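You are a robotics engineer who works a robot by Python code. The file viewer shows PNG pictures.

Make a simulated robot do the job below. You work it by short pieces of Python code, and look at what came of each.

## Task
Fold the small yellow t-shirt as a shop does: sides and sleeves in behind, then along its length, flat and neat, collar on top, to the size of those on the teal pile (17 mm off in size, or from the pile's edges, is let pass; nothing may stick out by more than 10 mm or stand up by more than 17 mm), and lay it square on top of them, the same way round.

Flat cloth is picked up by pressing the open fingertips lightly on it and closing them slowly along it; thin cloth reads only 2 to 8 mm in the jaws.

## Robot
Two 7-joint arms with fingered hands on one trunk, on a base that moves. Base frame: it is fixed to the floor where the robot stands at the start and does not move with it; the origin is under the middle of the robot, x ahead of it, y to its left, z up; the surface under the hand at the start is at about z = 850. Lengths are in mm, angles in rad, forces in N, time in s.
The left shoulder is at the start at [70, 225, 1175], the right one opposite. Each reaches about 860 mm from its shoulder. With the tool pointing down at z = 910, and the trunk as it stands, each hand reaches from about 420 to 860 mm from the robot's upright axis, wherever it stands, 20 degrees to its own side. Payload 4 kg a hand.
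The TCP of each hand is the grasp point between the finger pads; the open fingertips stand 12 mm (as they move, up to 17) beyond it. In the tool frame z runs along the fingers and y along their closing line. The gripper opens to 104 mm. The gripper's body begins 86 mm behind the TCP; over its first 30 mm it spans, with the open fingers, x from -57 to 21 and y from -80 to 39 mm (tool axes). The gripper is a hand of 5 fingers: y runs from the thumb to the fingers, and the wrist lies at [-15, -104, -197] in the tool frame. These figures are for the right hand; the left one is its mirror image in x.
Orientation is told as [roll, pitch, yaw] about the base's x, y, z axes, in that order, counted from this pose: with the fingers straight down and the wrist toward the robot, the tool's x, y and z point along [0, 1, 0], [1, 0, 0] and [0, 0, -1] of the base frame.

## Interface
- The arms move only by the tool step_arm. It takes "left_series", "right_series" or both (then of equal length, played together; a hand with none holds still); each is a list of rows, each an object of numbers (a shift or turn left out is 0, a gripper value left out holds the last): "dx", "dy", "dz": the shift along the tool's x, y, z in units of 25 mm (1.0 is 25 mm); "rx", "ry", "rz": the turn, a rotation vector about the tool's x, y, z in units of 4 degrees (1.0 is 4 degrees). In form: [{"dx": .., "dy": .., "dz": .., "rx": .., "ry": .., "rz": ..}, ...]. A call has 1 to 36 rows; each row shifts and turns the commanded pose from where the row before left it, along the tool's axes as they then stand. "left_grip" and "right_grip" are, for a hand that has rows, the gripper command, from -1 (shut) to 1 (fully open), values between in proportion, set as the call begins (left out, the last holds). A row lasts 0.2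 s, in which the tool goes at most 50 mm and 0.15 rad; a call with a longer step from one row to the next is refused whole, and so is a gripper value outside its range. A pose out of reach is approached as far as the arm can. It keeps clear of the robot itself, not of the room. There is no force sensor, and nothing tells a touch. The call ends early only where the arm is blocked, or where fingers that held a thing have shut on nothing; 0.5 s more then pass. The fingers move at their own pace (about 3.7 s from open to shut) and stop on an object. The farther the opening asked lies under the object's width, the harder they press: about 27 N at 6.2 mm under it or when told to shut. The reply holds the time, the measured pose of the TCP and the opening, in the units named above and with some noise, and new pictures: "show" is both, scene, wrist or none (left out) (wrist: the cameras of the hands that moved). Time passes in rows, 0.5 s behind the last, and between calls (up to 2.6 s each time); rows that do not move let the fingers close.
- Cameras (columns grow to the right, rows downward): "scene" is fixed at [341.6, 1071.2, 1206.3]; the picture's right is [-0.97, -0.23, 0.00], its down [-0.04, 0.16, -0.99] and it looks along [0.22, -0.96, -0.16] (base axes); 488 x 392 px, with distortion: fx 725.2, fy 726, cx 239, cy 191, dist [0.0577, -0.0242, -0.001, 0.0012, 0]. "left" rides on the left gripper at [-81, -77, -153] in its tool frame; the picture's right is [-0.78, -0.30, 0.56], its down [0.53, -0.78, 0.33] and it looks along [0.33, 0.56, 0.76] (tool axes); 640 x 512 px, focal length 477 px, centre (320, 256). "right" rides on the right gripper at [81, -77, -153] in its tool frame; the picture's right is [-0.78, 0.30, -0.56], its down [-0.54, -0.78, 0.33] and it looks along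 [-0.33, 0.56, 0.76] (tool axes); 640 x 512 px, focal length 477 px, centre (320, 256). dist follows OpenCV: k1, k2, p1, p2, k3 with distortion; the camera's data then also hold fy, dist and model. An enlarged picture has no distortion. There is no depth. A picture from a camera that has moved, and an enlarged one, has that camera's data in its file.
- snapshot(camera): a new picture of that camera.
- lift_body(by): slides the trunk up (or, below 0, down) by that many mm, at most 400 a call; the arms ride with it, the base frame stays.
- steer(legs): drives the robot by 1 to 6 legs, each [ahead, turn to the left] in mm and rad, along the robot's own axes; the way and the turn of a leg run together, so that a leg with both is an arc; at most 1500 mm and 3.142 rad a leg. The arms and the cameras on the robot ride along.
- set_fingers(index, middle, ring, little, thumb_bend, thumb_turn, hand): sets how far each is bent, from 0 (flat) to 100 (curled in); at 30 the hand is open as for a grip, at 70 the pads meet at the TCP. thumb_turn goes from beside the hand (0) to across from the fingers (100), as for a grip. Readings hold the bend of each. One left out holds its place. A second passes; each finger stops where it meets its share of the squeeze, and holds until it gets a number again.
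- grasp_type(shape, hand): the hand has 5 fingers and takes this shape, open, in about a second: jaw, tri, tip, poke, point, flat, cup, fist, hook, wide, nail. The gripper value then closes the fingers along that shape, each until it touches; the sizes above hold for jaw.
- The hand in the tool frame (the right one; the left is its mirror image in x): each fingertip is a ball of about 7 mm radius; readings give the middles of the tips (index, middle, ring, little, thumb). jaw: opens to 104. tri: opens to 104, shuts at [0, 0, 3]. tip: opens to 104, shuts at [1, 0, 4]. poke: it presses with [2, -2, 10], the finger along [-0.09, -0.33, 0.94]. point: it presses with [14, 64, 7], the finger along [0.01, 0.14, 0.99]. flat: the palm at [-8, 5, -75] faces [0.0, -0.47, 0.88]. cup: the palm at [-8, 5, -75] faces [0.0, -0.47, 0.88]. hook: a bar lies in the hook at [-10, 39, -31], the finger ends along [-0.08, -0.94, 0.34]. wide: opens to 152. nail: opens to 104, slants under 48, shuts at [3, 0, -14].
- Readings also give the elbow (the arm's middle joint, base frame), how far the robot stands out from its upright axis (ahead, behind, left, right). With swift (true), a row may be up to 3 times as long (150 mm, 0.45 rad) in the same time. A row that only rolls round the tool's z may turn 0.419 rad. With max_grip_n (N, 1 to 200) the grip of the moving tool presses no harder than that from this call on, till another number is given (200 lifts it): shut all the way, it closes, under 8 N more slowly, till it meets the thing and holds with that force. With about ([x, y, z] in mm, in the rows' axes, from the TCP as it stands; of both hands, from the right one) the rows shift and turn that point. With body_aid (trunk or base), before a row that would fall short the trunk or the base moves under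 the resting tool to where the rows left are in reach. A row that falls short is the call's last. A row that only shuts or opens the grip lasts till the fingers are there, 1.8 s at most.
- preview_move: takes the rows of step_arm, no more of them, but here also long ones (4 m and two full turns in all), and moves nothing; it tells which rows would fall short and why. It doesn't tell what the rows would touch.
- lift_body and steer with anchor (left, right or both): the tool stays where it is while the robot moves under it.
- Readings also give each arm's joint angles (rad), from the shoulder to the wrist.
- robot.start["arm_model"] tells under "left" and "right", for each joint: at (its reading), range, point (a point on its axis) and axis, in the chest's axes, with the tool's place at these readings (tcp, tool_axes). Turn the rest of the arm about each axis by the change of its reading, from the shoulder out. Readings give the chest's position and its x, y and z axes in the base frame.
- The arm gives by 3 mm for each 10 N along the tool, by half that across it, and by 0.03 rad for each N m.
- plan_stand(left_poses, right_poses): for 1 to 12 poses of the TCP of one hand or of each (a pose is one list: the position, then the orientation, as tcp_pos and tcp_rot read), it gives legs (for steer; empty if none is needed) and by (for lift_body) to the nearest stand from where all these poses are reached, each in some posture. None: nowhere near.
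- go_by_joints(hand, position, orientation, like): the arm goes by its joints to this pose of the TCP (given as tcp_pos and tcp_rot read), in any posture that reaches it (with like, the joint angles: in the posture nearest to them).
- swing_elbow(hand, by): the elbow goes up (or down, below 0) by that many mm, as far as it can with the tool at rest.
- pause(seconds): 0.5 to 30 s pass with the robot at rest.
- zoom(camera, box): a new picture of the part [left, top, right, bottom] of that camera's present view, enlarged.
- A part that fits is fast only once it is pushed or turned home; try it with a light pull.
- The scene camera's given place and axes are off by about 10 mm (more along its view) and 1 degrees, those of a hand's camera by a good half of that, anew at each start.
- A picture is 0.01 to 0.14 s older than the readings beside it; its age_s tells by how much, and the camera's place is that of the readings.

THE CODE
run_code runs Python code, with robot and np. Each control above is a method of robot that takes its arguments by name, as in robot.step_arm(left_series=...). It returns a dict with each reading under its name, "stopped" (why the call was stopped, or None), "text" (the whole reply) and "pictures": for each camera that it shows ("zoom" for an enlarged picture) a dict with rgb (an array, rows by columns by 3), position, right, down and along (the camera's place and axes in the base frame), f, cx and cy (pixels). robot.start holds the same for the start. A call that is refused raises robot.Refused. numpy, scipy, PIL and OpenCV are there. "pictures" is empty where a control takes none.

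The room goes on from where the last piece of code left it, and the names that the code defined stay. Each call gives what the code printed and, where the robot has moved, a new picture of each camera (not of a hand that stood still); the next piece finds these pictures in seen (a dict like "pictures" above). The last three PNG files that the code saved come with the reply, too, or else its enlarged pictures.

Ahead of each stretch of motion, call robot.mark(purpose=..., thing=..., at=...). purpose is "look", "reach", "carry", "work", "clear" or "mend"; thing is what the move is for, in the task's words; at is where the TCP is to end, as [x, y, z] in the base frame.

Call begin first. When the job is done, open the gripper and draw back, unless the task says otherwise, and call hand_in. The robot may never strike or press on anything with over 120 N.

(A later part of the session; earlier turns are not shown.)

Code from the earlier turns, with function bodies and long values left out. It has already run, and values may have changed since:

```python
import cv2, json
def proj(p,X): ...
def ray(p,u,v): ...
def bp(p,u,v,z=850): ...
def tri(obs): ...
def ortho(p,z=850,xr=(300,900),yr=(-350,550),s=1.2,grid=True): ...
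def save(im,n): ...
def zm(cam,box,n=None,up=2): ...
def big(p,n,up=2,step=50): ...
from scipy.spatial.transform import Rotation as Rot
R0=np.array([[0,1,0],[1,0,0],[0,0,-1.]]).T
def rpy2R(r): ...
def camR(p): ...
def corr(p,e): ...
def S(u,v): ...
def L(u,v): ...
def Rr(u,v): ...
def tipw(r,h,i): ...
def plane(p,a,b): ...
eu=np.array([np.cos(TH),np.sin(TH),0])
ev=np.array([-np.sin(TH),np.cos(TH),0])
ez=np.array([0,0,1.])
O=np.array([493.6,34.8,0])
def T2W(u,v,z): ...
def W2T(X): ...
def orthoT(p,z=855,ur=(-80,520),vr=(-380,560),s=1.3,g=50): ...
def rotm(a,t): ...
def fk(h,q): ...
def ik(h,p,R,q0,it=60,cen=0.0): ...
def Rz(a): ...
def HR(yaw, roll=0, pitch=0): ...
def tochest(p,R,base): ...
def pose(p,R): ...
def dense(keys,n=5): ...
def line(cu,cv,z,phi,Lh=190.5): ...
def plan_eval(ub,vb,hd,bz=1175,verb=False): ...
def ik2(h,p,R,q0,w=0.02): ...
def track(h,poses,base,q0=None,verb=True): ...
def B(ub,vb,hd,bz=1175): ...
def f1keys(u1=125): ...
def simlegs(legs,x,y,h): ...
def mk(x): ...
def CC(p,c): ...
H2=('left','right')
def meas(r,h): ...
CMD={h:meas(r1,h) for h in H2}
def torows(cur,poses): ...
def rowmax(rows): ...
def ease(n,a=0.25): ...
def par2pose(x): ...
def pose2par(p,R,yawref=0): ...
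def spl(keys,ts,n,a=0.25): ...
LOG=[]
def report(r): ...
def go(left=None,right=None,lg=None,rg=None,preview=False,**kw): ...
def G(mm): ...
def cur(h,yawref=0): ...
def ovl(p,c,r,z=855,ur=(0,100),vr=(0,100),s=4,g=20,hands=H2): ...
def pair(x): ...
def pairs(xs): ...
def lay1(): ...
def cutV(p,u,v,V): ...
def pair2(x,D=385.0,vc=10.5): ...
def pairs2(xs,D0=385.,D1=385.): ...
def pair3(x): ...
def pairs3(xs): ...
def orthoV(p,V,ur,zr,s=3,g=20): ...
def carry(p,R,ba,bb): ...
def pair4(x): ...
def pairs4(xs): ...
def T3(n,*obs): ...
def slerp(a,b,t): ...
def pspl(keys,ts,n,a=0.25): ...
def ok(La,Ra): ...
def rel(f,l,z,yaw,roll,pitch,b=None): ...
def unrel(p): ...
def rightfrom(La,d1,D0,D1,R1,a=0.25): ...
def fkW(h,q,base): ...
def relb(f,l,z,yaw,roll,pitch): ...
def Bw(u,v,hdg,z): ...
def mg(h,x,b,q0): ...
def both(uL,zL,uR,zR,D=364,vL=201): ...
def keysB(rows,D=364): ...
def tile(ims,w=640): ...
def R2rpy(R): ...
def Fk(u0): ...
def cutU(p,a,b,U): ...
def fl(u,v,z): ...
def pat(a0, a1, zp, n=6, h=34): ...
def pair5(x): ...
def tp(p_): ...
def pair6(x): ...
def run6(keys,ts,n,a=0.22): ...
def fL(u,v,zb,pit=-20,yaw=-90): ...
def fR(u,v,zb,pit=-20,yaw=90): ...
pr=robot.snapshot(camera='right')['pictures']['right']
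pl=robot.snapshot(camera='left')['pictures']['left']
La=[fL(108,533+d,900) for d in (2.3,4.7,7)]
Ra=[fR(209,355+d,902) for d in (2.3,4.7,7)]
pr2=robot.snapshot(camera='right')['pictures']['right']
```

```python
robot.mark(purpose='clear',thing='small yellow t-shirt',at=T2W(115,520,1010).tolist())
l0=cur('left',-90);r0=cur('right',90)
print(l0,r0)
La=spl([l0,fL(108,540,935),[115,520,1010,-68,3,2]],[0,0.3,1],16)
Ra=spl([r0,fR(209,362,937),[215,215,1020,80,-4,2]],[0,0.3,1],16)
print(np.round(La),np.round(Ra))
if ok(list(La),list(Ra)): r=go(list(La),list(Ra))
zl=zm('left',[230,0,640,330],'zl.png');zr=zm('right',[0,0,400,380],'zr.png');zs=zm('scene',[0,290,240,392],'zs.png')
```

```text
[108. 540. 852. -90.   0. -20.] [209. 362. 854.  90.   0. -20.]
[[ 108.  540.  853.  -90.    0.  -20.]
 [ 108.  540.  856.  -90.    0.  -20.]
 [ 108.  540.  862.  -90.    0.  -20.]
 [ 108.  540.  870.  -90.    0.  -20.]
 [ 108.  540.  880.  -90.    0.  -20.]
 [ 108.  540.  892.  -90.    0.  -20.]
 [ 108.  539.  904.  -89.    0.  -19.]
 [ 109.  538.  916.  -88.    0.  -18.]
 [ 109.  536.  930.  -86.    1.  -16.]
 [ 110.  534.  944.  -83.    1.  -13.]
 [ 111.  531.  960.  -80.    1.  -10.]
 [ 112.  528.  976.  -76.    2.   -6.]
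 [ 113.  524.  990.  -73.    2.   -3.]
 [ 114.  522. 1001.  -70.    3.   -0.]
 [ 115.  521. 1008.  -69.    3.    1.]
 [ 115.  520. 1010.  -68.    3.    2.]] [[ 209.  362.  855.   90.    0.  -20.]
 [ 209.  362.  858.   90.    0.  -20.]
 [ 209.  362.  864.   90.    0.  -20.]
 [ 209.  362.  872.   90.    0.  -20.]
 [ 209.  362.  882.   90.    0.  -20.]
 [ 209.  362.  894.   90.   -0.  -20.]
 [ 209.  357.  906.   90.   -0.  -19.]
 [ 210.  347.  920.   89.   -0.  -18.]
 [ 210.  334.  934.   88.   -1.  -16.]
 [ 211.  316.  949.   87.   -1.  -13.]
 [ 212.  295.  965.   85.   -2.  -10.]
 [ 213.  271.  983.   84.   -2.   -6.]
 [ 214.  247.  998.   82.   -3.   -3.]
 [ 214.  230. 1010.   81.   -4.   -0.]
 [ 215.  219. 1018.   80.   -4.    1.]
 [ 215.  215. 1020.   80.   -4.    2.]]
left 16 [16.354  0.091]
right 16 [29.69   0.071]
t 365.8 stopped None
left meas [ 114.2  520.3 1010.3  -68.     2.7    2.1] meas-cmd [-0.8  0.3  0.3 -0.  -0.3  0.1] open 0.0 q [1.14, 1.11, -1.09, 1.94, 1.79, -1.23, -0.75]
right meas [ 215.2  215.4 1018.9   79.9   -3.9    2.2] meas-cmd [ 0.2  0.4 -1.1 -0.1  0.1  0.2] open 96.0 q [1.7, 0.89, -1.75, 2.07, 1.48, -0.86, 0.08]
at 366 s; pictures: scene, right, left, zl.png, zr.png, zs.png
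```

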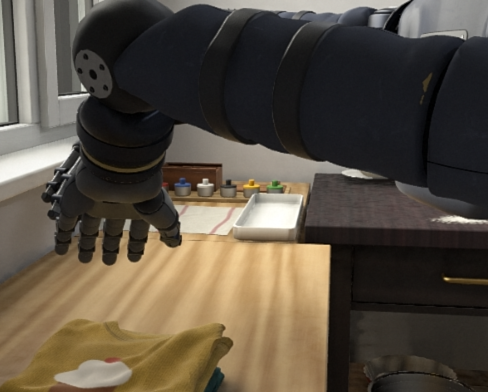

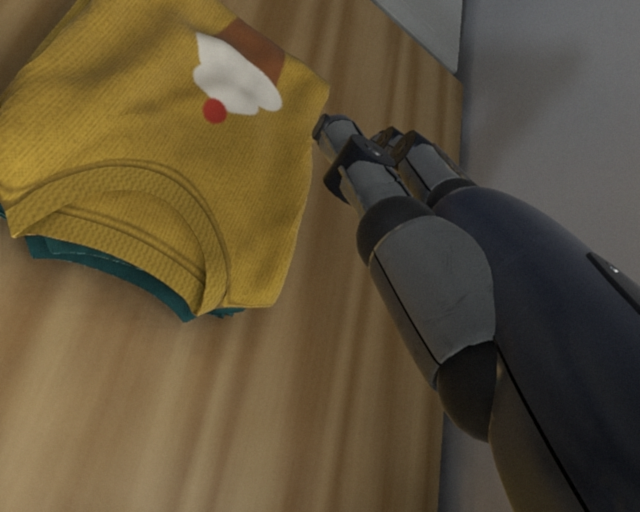

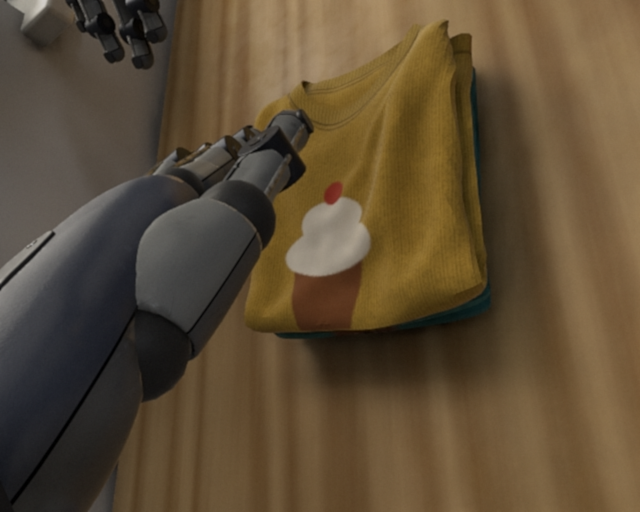

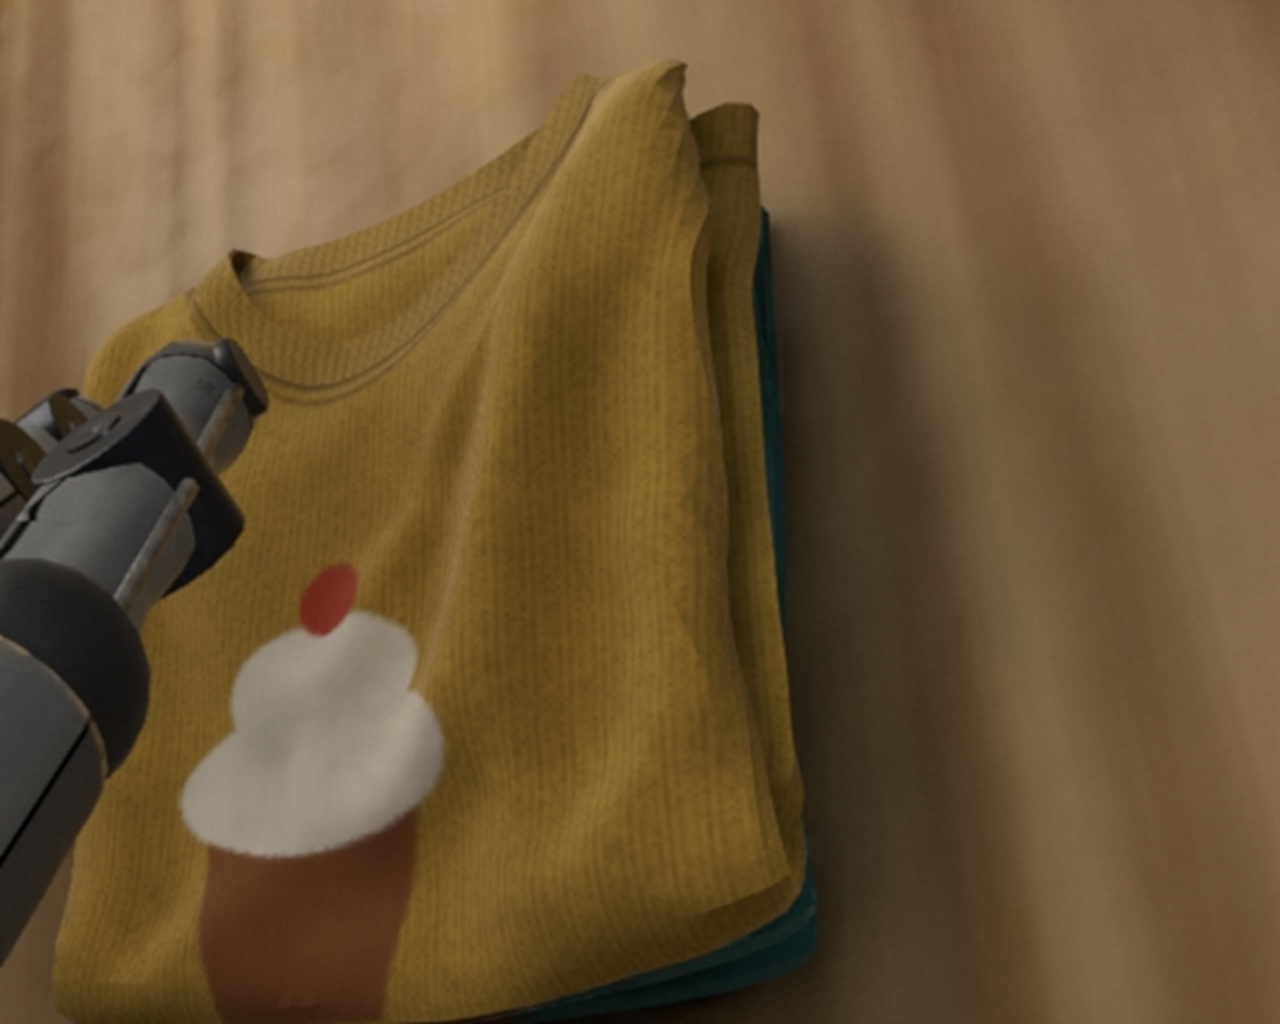

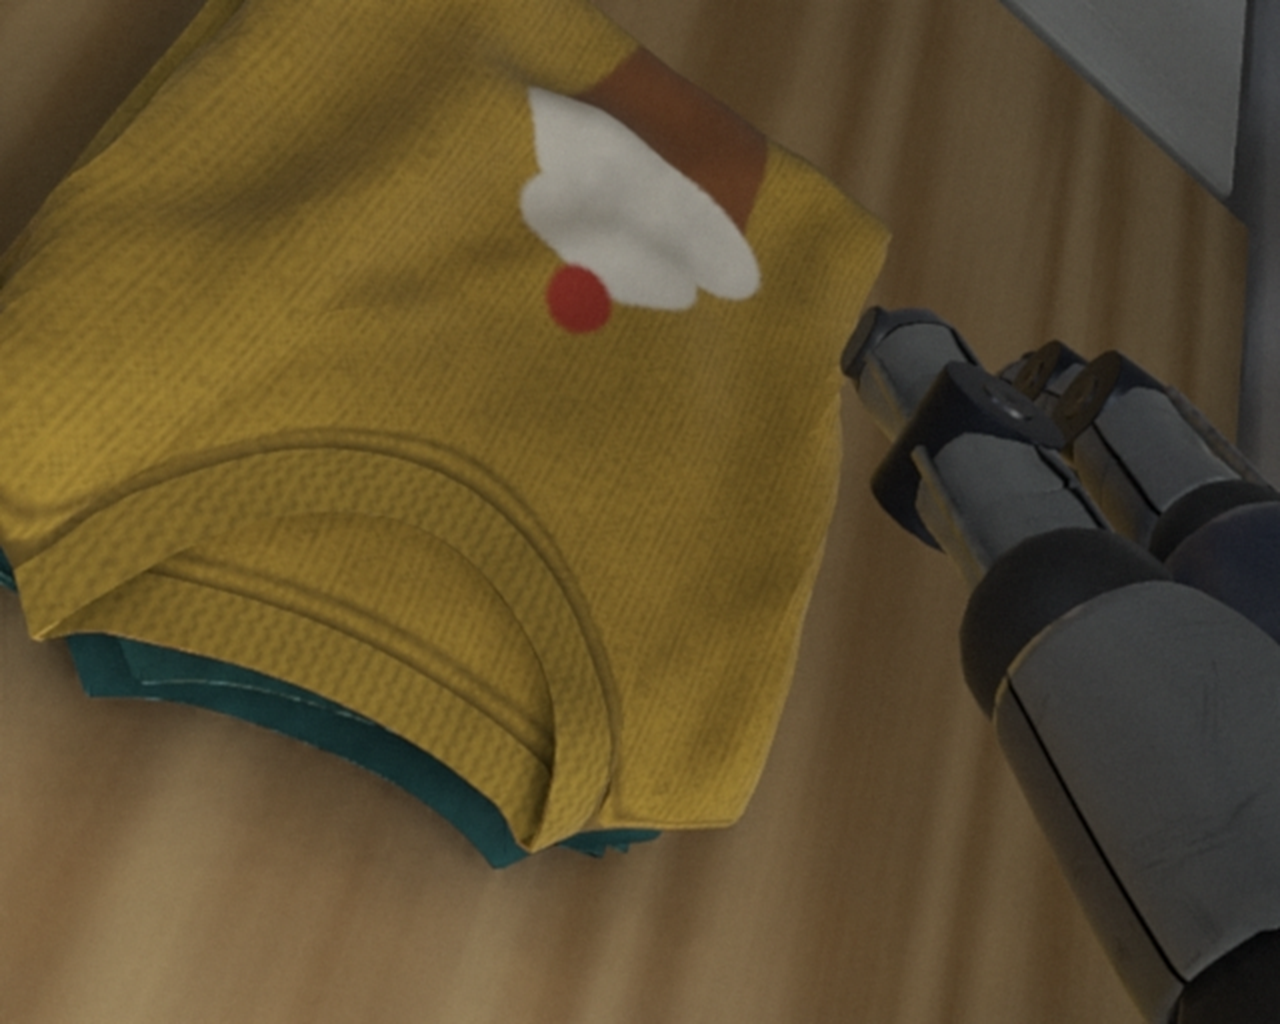

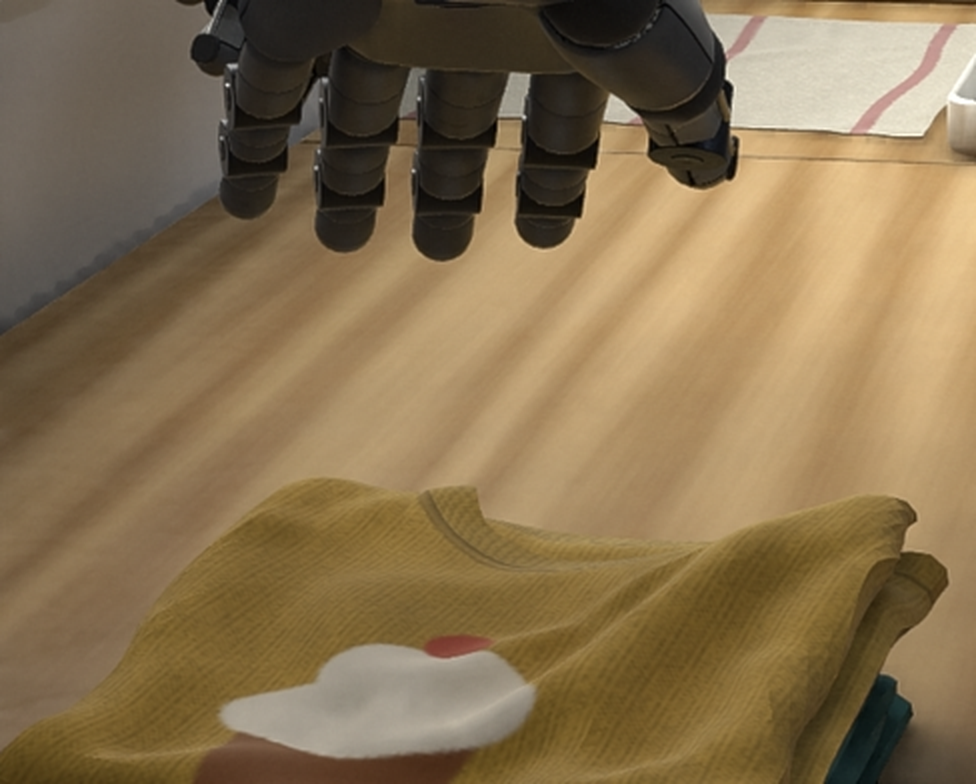

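```python
L=CC(zl,'left');R=CC(zr,'right');S=CC(zs,'scene')
T3('cherry',(L,329,599),(R,579,298),(S,459,646))
T3('far tip',(L,234,251),(R,533,851),(S,474,487))
T3('near tip',(L,580,73),(R,36,640))
T3('near shoulder',(L,685,65),(S,915,515))
T3('hem near',(L,755,107),(S,945,568))
T3('cream notch near',(L,413,690),(R,539,172))
T3('cream notch far',(L,237,731),(R,696,289),(S,316,683))
T3('cone far top',(L,208,847),(R,745,232),(S,236,734))
T3('collar front',(L,310,400),(R,440,447),(S,528,568))
pl=robot.snapshot(camera='left')['pictures']['left'];pr=robot.snapshot(camera='right')['pictures']['right']
save(np.hstack([orthoT(CC(pl,'left'),905,(40,300),(220,520),2.6,20),orthoT(CC(pr,'right'),905,(40,300),(220,520),2.6,20)]),'o.png')
print(W2T(L['position']),W2T(R['position']),W2T(S['position']))
```

```text
cherry [173.  386.6 910.1] [[-1.3, -3.7], [0.2, -2.0], [-1.0, 3.5]]
far tip [209.8 253.9 899.5] [[-2.0, -7.3], [1.9, -3.3], [-1.3, 6.1]]
near tip [104.2 256.7 894.6] [[-2.4, 1.7], [-4.4, -0.6]]
near shoulder [ 71.9 292.8 916. ] [[-1.6, 0.6], [1.3, 0.2]]
hem near [ 61.9 302.1 904.8] [[-2.7, 1.1], [2.2, 0.3]]
cream notch near [153.2 416.6 906.5] [[-0.5, 0.2], [-0.5, -0.0]]
cream notch far [201.1 412.1 909.3] [[-1.2, -5.0], [0.3, -2.7], [-2.0, 4.6]]
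cone far top [209.8 440.3 909.2] [[-0.8, -3.7], [0.6, -2.0], [-1.2, 3.7]]
collar front [167.  332.1 910.8] [[14.6, -5.9], [25.1, 3.2], [6.2, 0.6]]
[   2.09489173  557.40799374 1167.67358908] [ 115.8764026   168.1265918  1170.36606712] [ -41.78992558 1056.48826939 1206.50408397]
at 366 s; pictures: o.png
```

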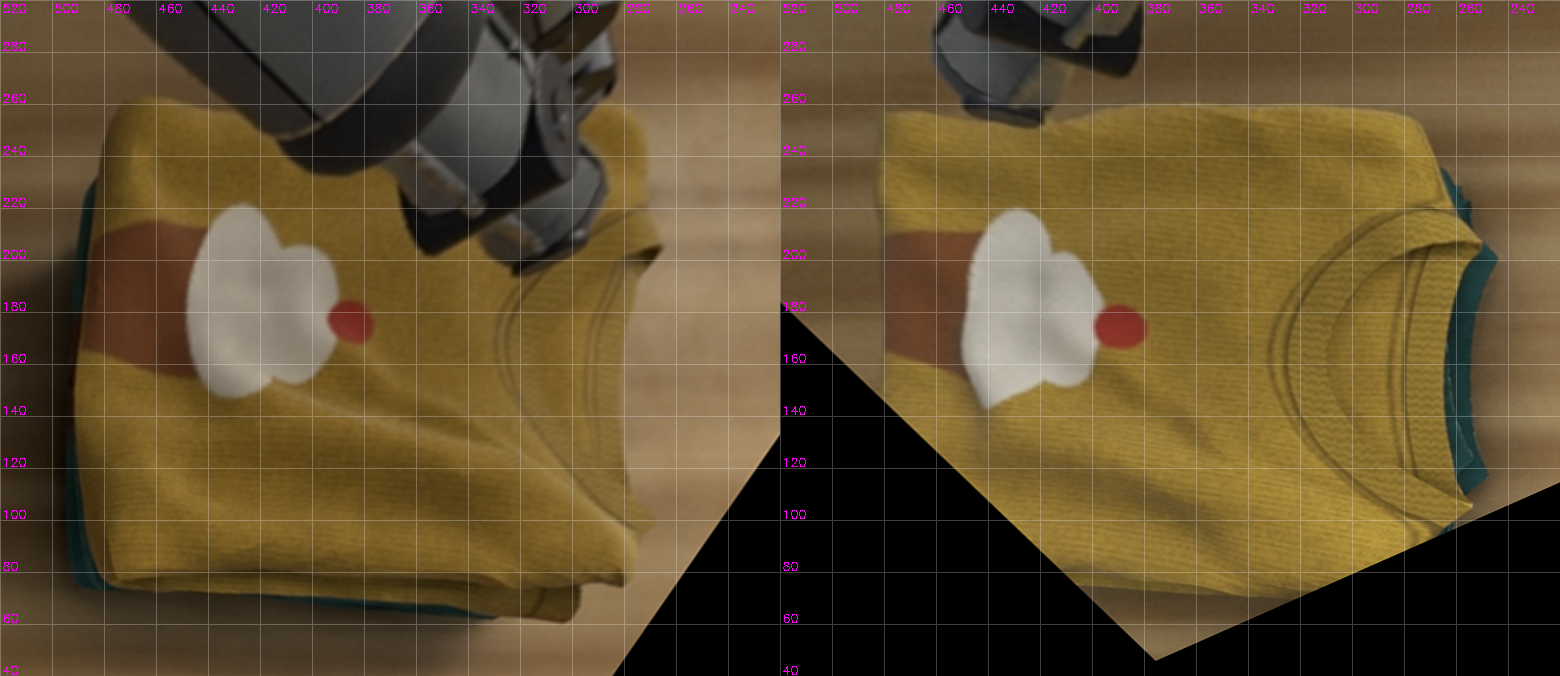

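```python
from matplotlib.path import Path as MP
```

```text
Traceback (most recent call last):
  File "code174", line 2, in <module>
    from matplotlib.path import Path as MP
ModuleNotFoundError: No module named 'matplotlib'
at 366 s; pictures: none, as the robot has not moved
```

```python
poly=np.array([(312,135),(325,113),(355,118),(385,128),(420,130),(470,180),(530,210),(640,285),(640,512),(500,512),(485,440),(440,400),(375,290),(358,240),(325,180)],np.int32)
mk=np.ones((512,640),np.uint8);cv2.fillPoly(mk,[poly],0);mk[0]=0;mk[-1]=0;mk[:,0]=0;mk[:,-1]=0
DT=cv2.distanceTransform(mk,cv2.DIST_L2,3)
cp=np.array([81,-77,-153.]);cR=np.array([[-0.78,0.30,-0.56],[-0.54,-0.78,0.33],[-0.33,0.56,0.76]])
pts=[T2W(*x) for x in [(45,295,900),(62,295,925),(262,285,900),(262,285,920),(160,255,885),(160,290,915)]]
hp=np.array([[11.5,96.4,-25],[-11.5,103,-15.6],[-33,97,-24],[-55,75,-36],[41,57,-47],[81,-77,-153],[-15,-104,-197],[40,0,-80]])
res=[]
for yaw in range(60,121,5):
  for ro in range(-50,51,10):
    for pi in range(-45,1,5):
      Rm=HR(yaw,ro,pi)
      for cu in (80,110,140,170):
        for cv_ in (-20,20,60):
          for cz in (960,980):
            C=T2W(cu,cv_,cz);p=C-Rm@cp
            q=np.array([cR@(Rm.T@(X-C)) for X in pts]);uv=q[:,:2]/q[:,2:]*477+[320,256]
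            if (uv<0).any() or (uv[:,0]>639).any() or (uv[:,1]>511).any(): continue
            m=min(DT[int(b),int(a)] for a,b in uv)
            low=min((p+Rm@h)[2] for h in hp)
            if m>8 and low>905: res.append((abs(ro)+abs(yaw-85)*0.5+abs(pi+15)*0.5-cv_*0.2+(cz-960)*0.3,m,low,W2T(p).round(),yaw,ro,pi,cu,cv_,cz))
res.sort(key=lambda x:x[0])
for x in res[:15]: print(x)
```

```text
(9.0, np.float32(12.415), np.float64(980.0), array([175., 215., 926.]), 85, 0, -45, 80, 60, 980)
(16.5, np.float32(14.2337), np.float64(980.0), array([192., 234., 926.]), 100, 0, -45, 140, 60, 980)
(17.0, np.float32(17.800901), np.float64(980.0), array([175., 175., 926.]), 85, 0, -45, 80, 20, 980)
(18.0, np.float32(13.693), np.float64(960.0), array([173., 220., 918.]), 95, -10, -45, 80, 60, 960)
(19.0, np.float32(21.01), np.float64(960.0), array([205., 135., 906.]), 85, 0, -45, 110, -20, 960)
(19.0, np.float32(11.46), np.float64(979.876882038112), array([186., 207., 925.]), 90, -10, -40, 80, 60, 980)
(19.0, np.float32(22.863804), np.float64(980.0), array([206., 238., 926.]), 105, 0, -45, 170, 60, 980)
(19.5, np.float32(21.080202), np.float64(980.0), array([191., 183., 926.]), 90, 0, -45, 110, 20, 980)
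(20.5, np.float32(18.3416), np.float64(960.0), array([188., 227., 918.]), 100, -10, -45, 110, 60, 960)
(21.5, np.float32(21.908804), np.float64(960.0), array([188., 126., 906.]), 80, 0, -45, 80, -20, 960)
(21.5, np.float32(21.01), np.float64(960.0), array([221., 143., 906.]), 90, 0, -45, 140, -20, 960)
(21.5, np.float32(17.800901), np.float64(979.876882038112), array([173., 216., 925.]), 95, -10, -40, 80, 60, 980)
(21.5, np.float32(13.2787), np.float64(980.0), array([190., 241., 926.]), 110, 0, -45, 170, 60, 980)
(22.0, np.float32(22.92), np.float64(980.0), array([207., 189., 926.]), 95, 0, -45, 140, 20, 980)
(22.5, np.float32(12.3237), np.float64(973.5734015981781), array([204., 130., 912.]), 85, 0, -40, 110, -20, 980)
at 366 s; pictures: none, as the robot has not moved
```

```python
def P6(x):
    p,Rm=par2pose(x);return list(map(float,p))+list(map(float,R2rpy(Rm))) if 'R2rpy' in globals() else None
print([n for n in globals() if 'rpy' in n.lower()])
def P6(x):
    p,Rm=par2pose(x);e=Rot.from_matrix(Rm@R0.T).as_euler('xyz');return [float(a) for a in np.r_[p,e]]
print(P6(cur('left',-90)))
for pit in (0,-15,-30):
    o=robot.plan_stand(left_poses=[P6([-30,300,930,0,0,pit]),P6([-25,300,900,0,0,pit]),P6([15,300,890,0,0,pit]),P6([15,380,890,0,0,pit])],right_poses=[P6([191,183,926,90,0,-45])])
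    print(pit,o['text'])
```

```text
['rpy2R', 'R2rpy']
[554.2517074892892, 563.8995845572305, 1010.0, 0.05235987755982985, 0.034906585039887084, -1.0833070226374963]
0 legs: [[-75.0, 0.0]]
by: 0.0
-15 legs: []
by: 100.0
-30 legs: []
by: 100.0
at 366 s; pictures: scene
```

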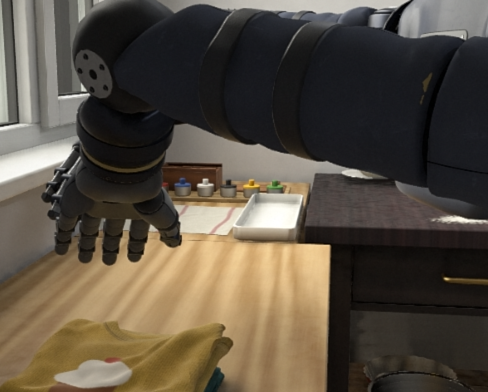

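```python
robot.mark(purpose='reach',thing='hem corner of the small yellow t-shirt',at=T2W(-25,300,930).tolist())
r=robot.steer(legs=[[-140,0]]);LOG.append(r)
print(r['stopped'],r['robot x, y, heading'],W2T(np.r_[r['robot x, y, heading'][:2],0]),r['chest position'])
for h in H2: CMD[h]=meas(r,h)
l0=cur('left',-90);r0=cur('right',90);print(l0,r0)
Ra=spl([r0,[191,183,926,90,0,-45]],[0,1],12)
print(ok(None,list(Ra)))
La=spl([l0,[-30,310,960,0,0,-10]],[0,1],14)
print(ok(list(La),None))
```

```text
None [77.2, 140.2, 0.386] [-403.27977163  147.86326721    0.        ] [78.2, 138.4, 1229.0]
[ -21.53332007  480.79884164 1009.8         -68.03970468    2.69290164    2.00535228] [  79.61423391  176.01552136 1018.4          79.9552938    -3.89611301    2.29183118]
right 12 [16.099  0.095]
True
left 14 [16.848  0.114]
True
at 368 s; pictures: scene, right, left
```

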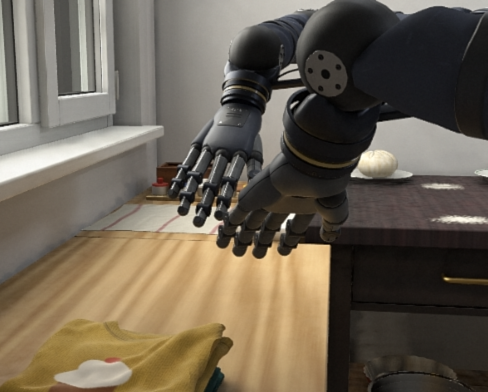

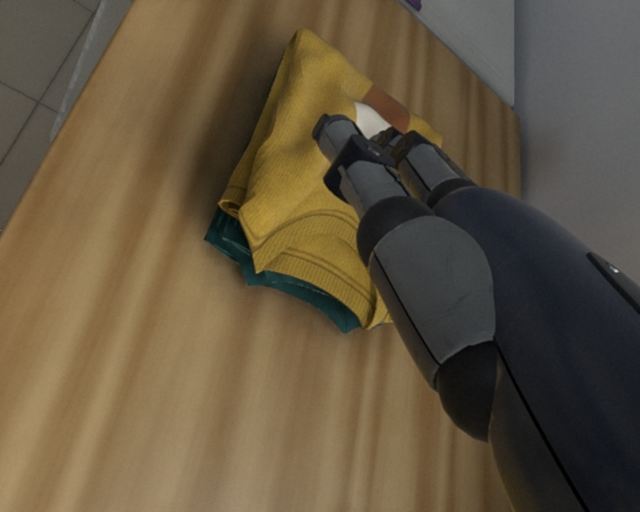

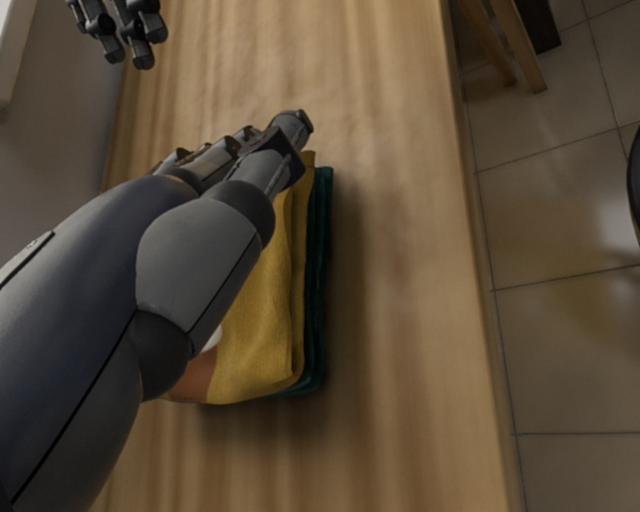

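```python
zr2=zm('right',[180,160,330,300],'zr.png');zl2=zm('left',[200,130,420,410],'zl.png')
```

```text
at 368 s; pictures: zr.png, zl.png
```

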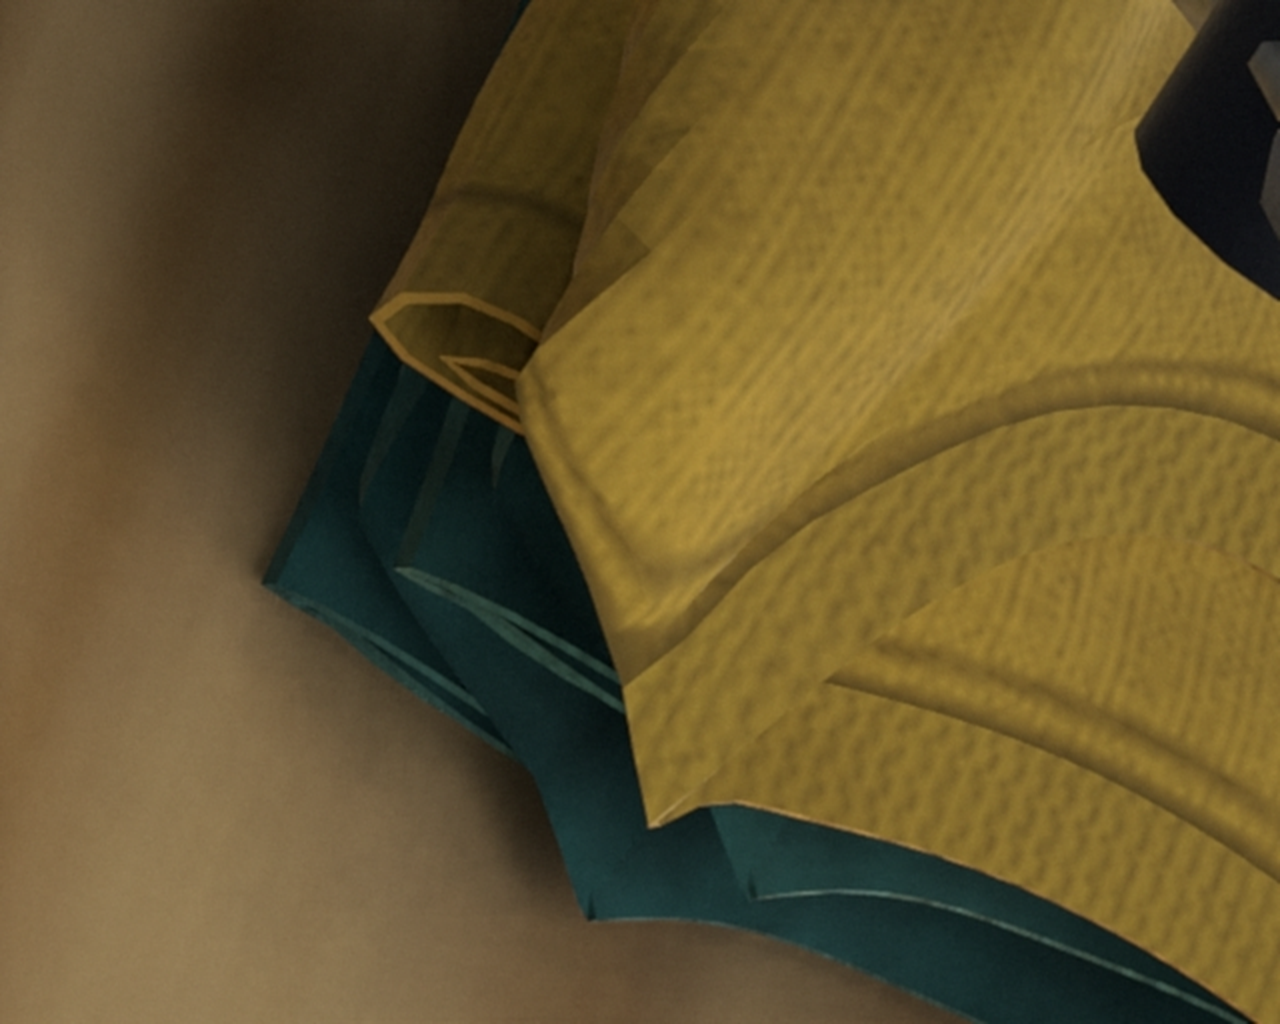

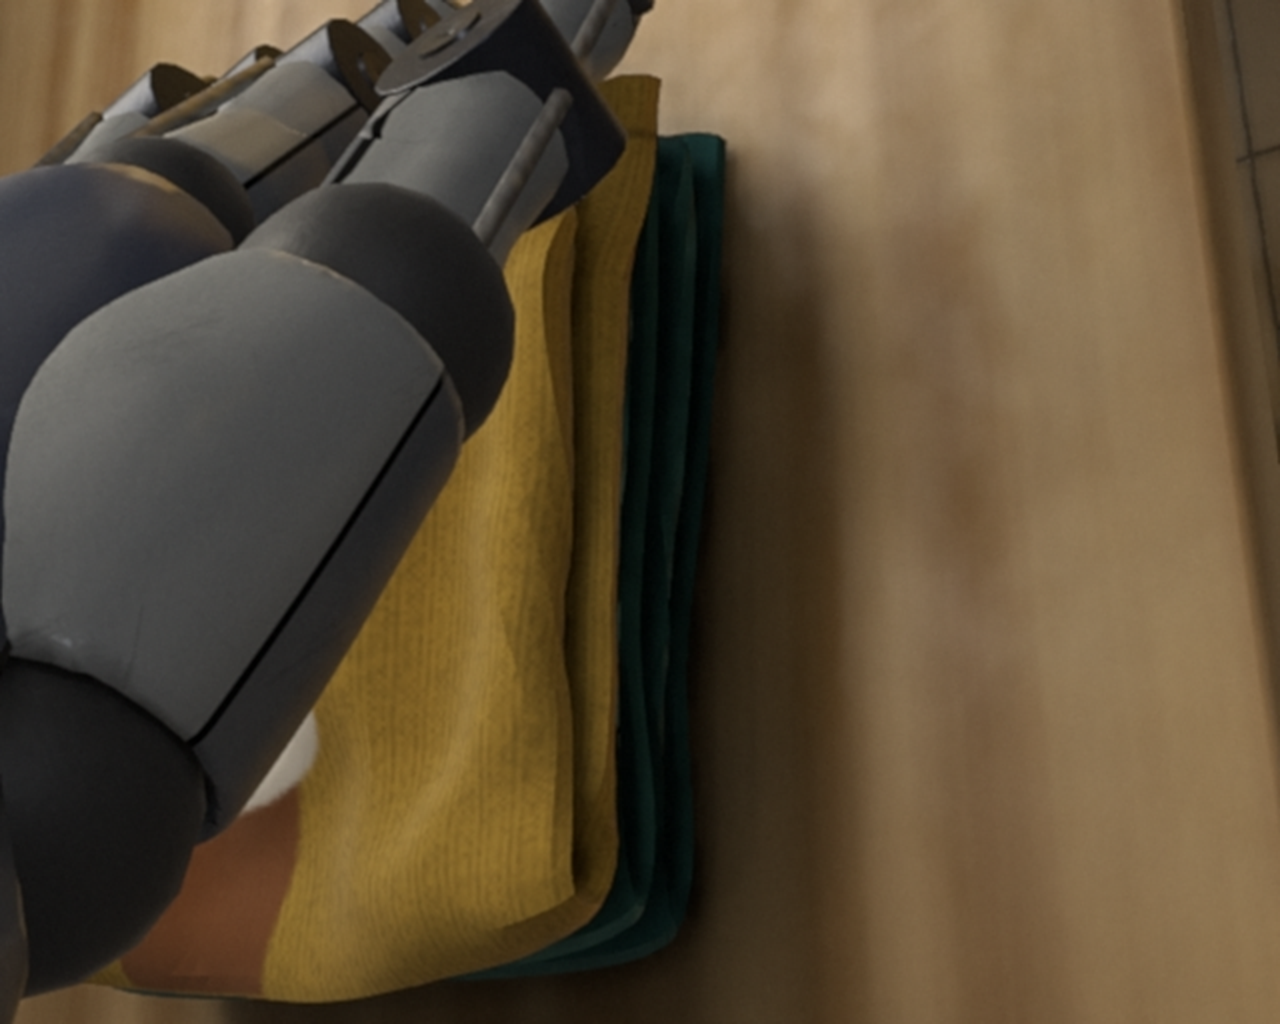

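```python
La=spl([l0,[-50,320,940,0,0,-10]],[0,1],14)
Ra=spl([r0,[191,183,926,90,0,-45]],[0,1],14)
if ok(list(La),list(Ra)): r=go(list(La),list(Ra))
```

```text
left 14 [16.799  0.114]
right 14 [13.706  0.081]
t 371.0 stopped None
left meas [-50.8 320.1 940.2   0.1  -0.2 -10. ] meas-cmd [-0.8  0.1  0.2  0.1 -0.2 -0. ] open 0.0 q [0.74, 0.7, -1.28, 2.49, 0.17, -1.59, 1.19]
right meas [190.4 183.5 926.2  90.1  -0.1 -44.9] meas-cmd [-0.6  0.5  0.2  0.1 -0.1  0.1] open 96.0 q [0.72, 0.74, -0.89, 1.3, 2.49, -0.9, -1.64]
at 371 s; pictures: scene, right, left
```

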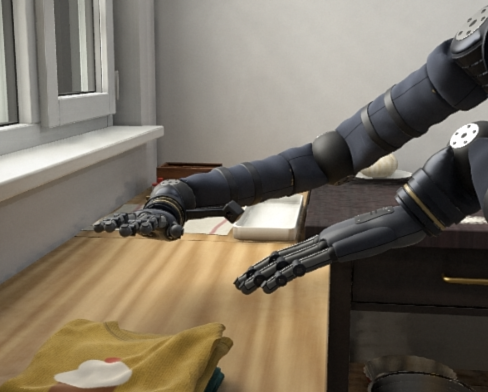

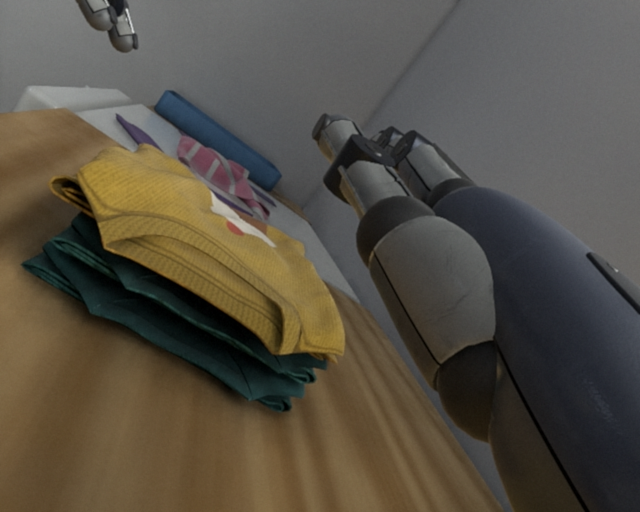

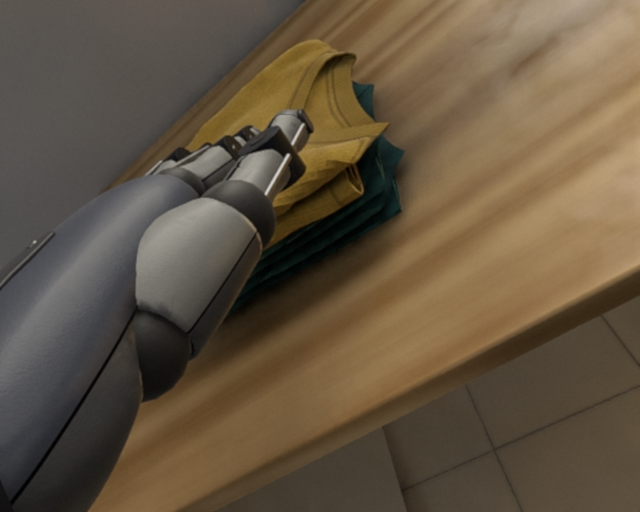

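```python
def endT(p,V,ur=(40,290),zr=(840,945),s=5,g=10):
    W=int((ur[1]-ur[0])*s);H=int((zr[1]-zr[0])*s)
    uu,zz=np.meshgrid(ur[0]+np.arange(W)/s,zr[1]-np.arange(H)/s)
    Pw=O+uu.reshape(-1,1)*eu+V*ev+zz.reshape(-1,1)*ez
    uv=proj(p,Pw).reshape(H,W,2).astype(np.float32)
    im=cv2.remap(np.ascontiguousarray(p['rgb']),uv[...,0],uv[...,1],cv2.INTER_CUBIC)
    im=np.clip(im.astype(float)*1.5,0,255).astype(np.uint8);o=im.copy()
    for x in range(int(np.ceil(ur[0]/g))*g,int(ur[1])+1,g):
        c=int(round((x-ur[0])*s));cv2.line(o,(c,0),(c,H),(255,255,255),1)
        for q in (im,o):cv2.putText(q,str(x),(c+2,12),0,0.4,(255,0,255),1)
    for y in range(int(np.ceil(zr[0]/g))*g,int(zr[1])+1,g):
        r_=int(round((zr[1]-y)*s));cv2.line(o,(0,r_),(W,r_),(255,255,255),1)
        for q in (im,o):cv2.putText(q,str(y),(2,r_-2),0,0.4,(255,0,255),1)
    return cv2.addWeighted(im,0.8,o,0.2,0)
ze=zm('right',[10,130,370,420]);zn=zm('right',[15,135,155,275],'zn.png');zl3=zm('left',[260,30,420,250],'zl.png')
save(endT(CC(ze,'right'),290),'e.png')
```

```text
at 371 s; pictures: zn.png, zl.png, e.png
```

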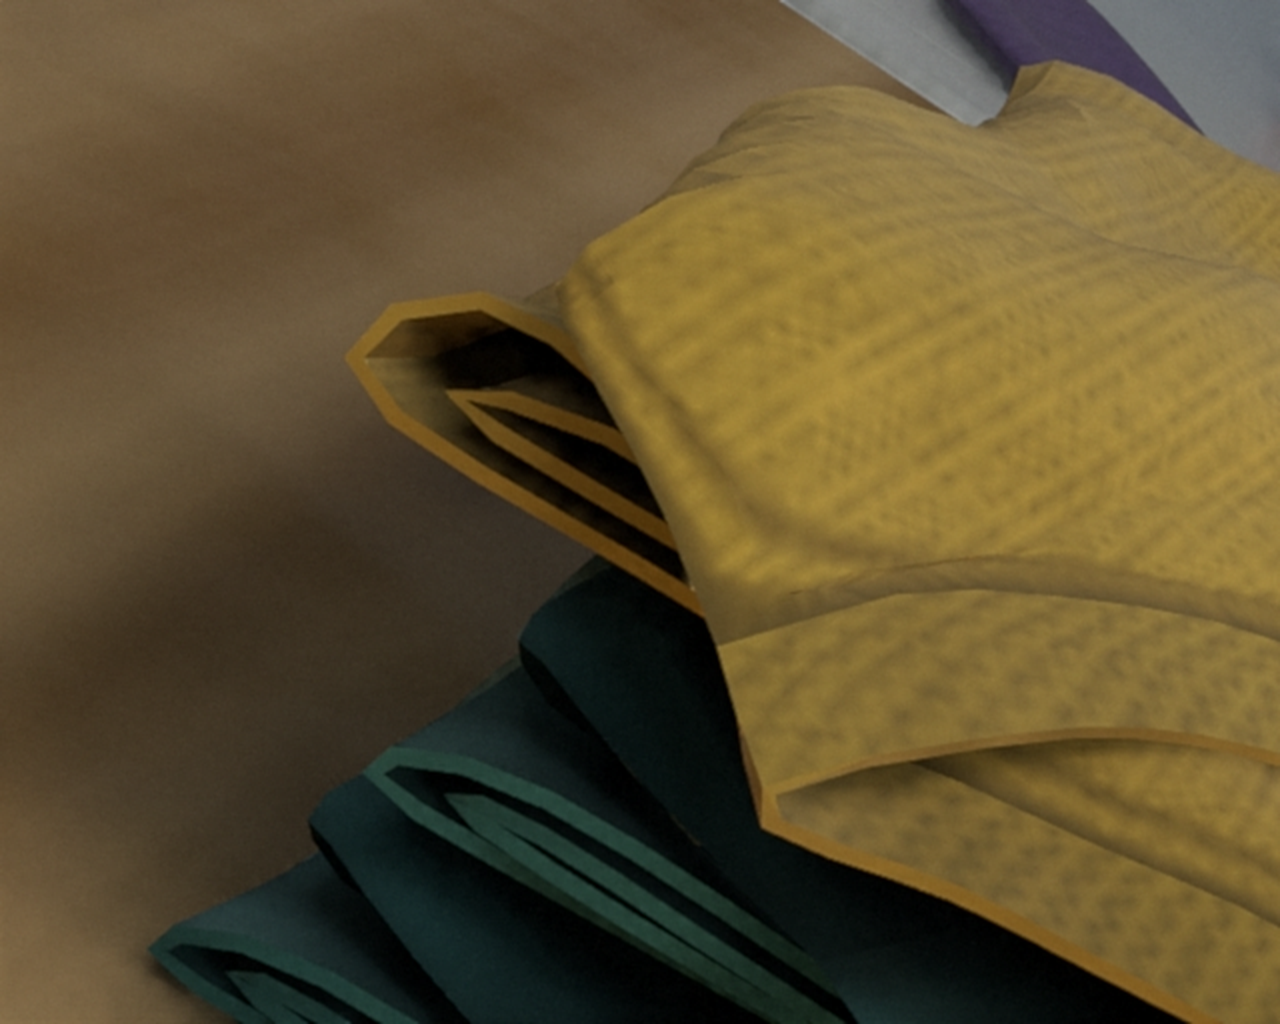

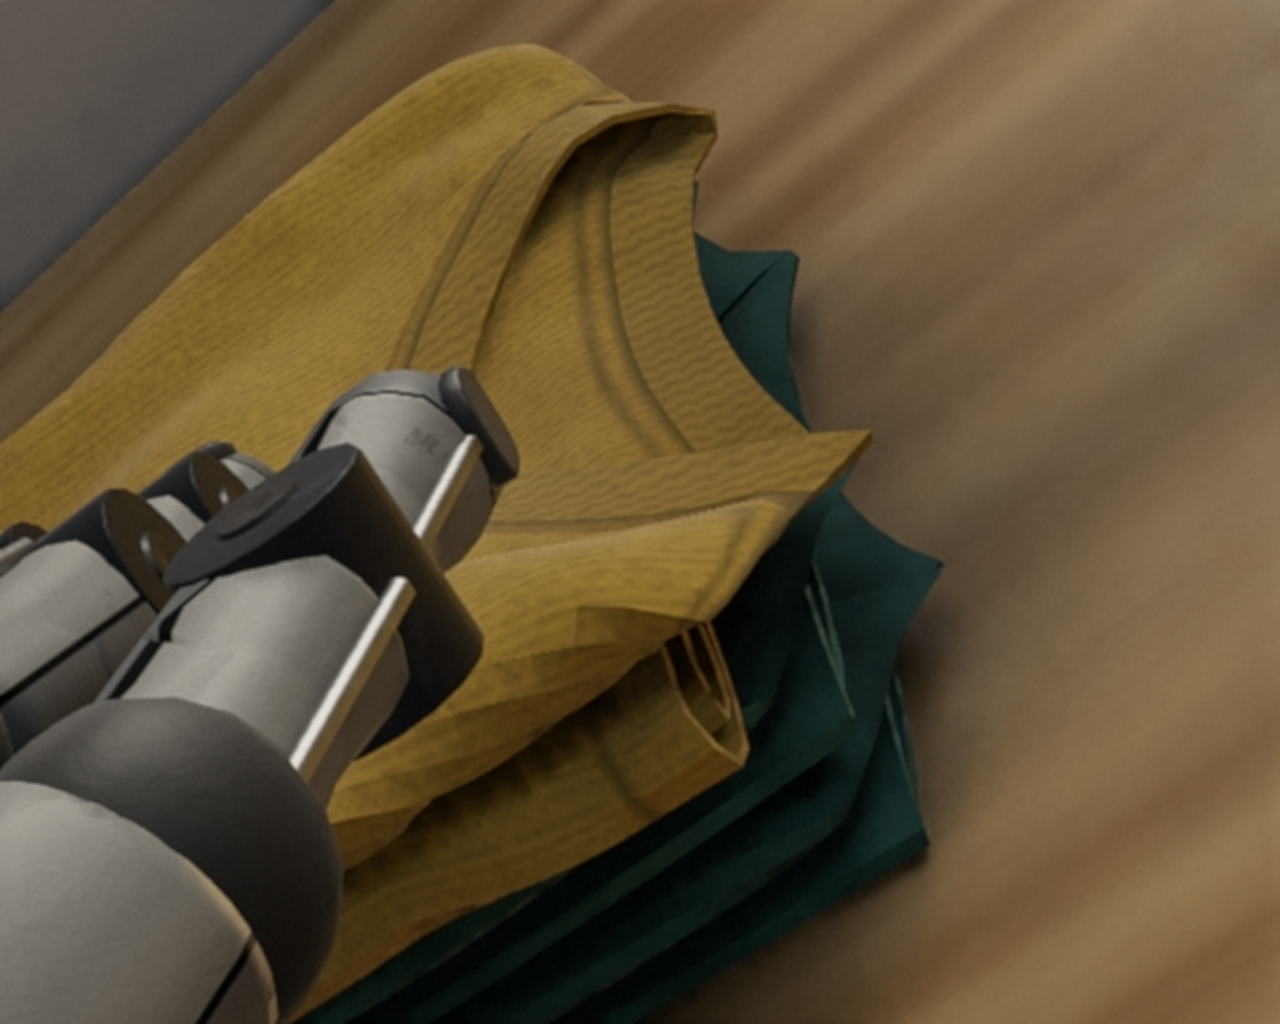

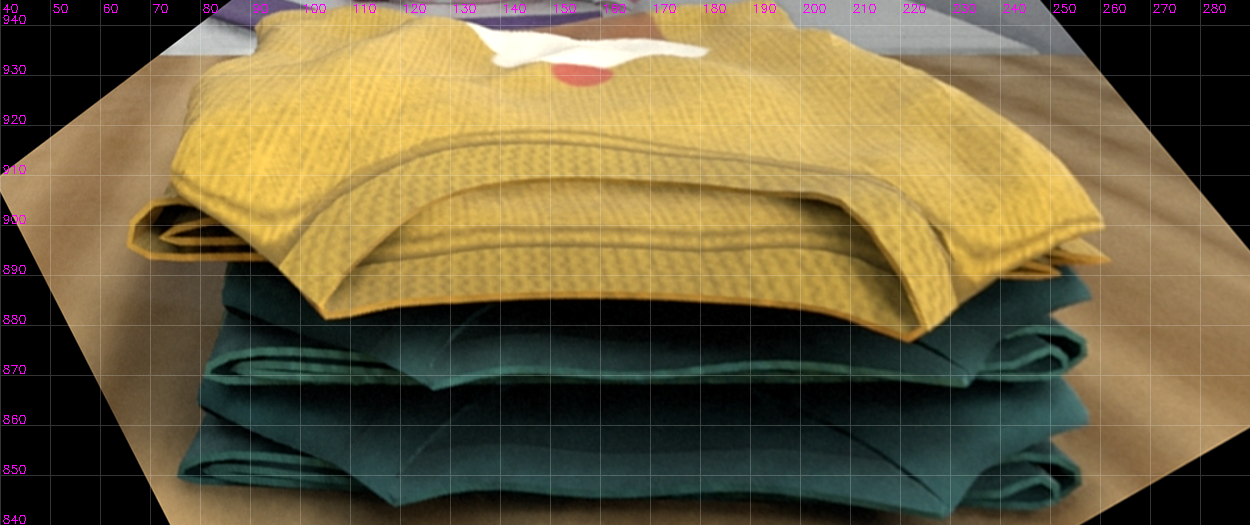

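```python
zf=zm('right',[260,310,370,420],'zf.png')
Rn=CC(zn,'right');Ll=CC(zl3,'left');R2=CC(zr2,'right')
T3('hem nose',(Rn,346,358),(Ll,742,767),(R2,369,320))
T3('near shoulder',(Rn,558,287),(Ll,708,621),(R2,518,378))
T3('near tip',(Rn,762,827),(Ll,870,432),(R2,650,828))
T3('teal bottom hem',(Rn,150,950),(Ll,927,845),(R2,263,580))
T3('teal top hem',(Rn,364,772),(Ll,853,714),(R2,396,568))
save(endT(CC(zf,'right'),290,(200,290),(845,920),12),'e.png')
```

```text
hem nose [ 64.9 293.5 893.8] [[-2.0, 4.1], [3.0, -2.9], [1.5, -7.6]]
near shoulder [ 74.8 285.9 909. ] [[-1.0, 3.2], [2.2, -2.2], [0.8, -5.7]]
near tip [106.  257.8 894.3] [[1.3, -0.2], [3.3, 0.0], [2.6, -3.4]]
teal bottom hem [ 76.2 285.  851.5] [[-2.1, 3.4], [1.8, -2.2], [1.0, -5.5]]
teal top hem [ 82.1 281.3 873.9] [[3.3, -1.1], [4.8, 0.7], [3.4, -3.7]]
at 371 s; pictures: zf.png, e.png
```

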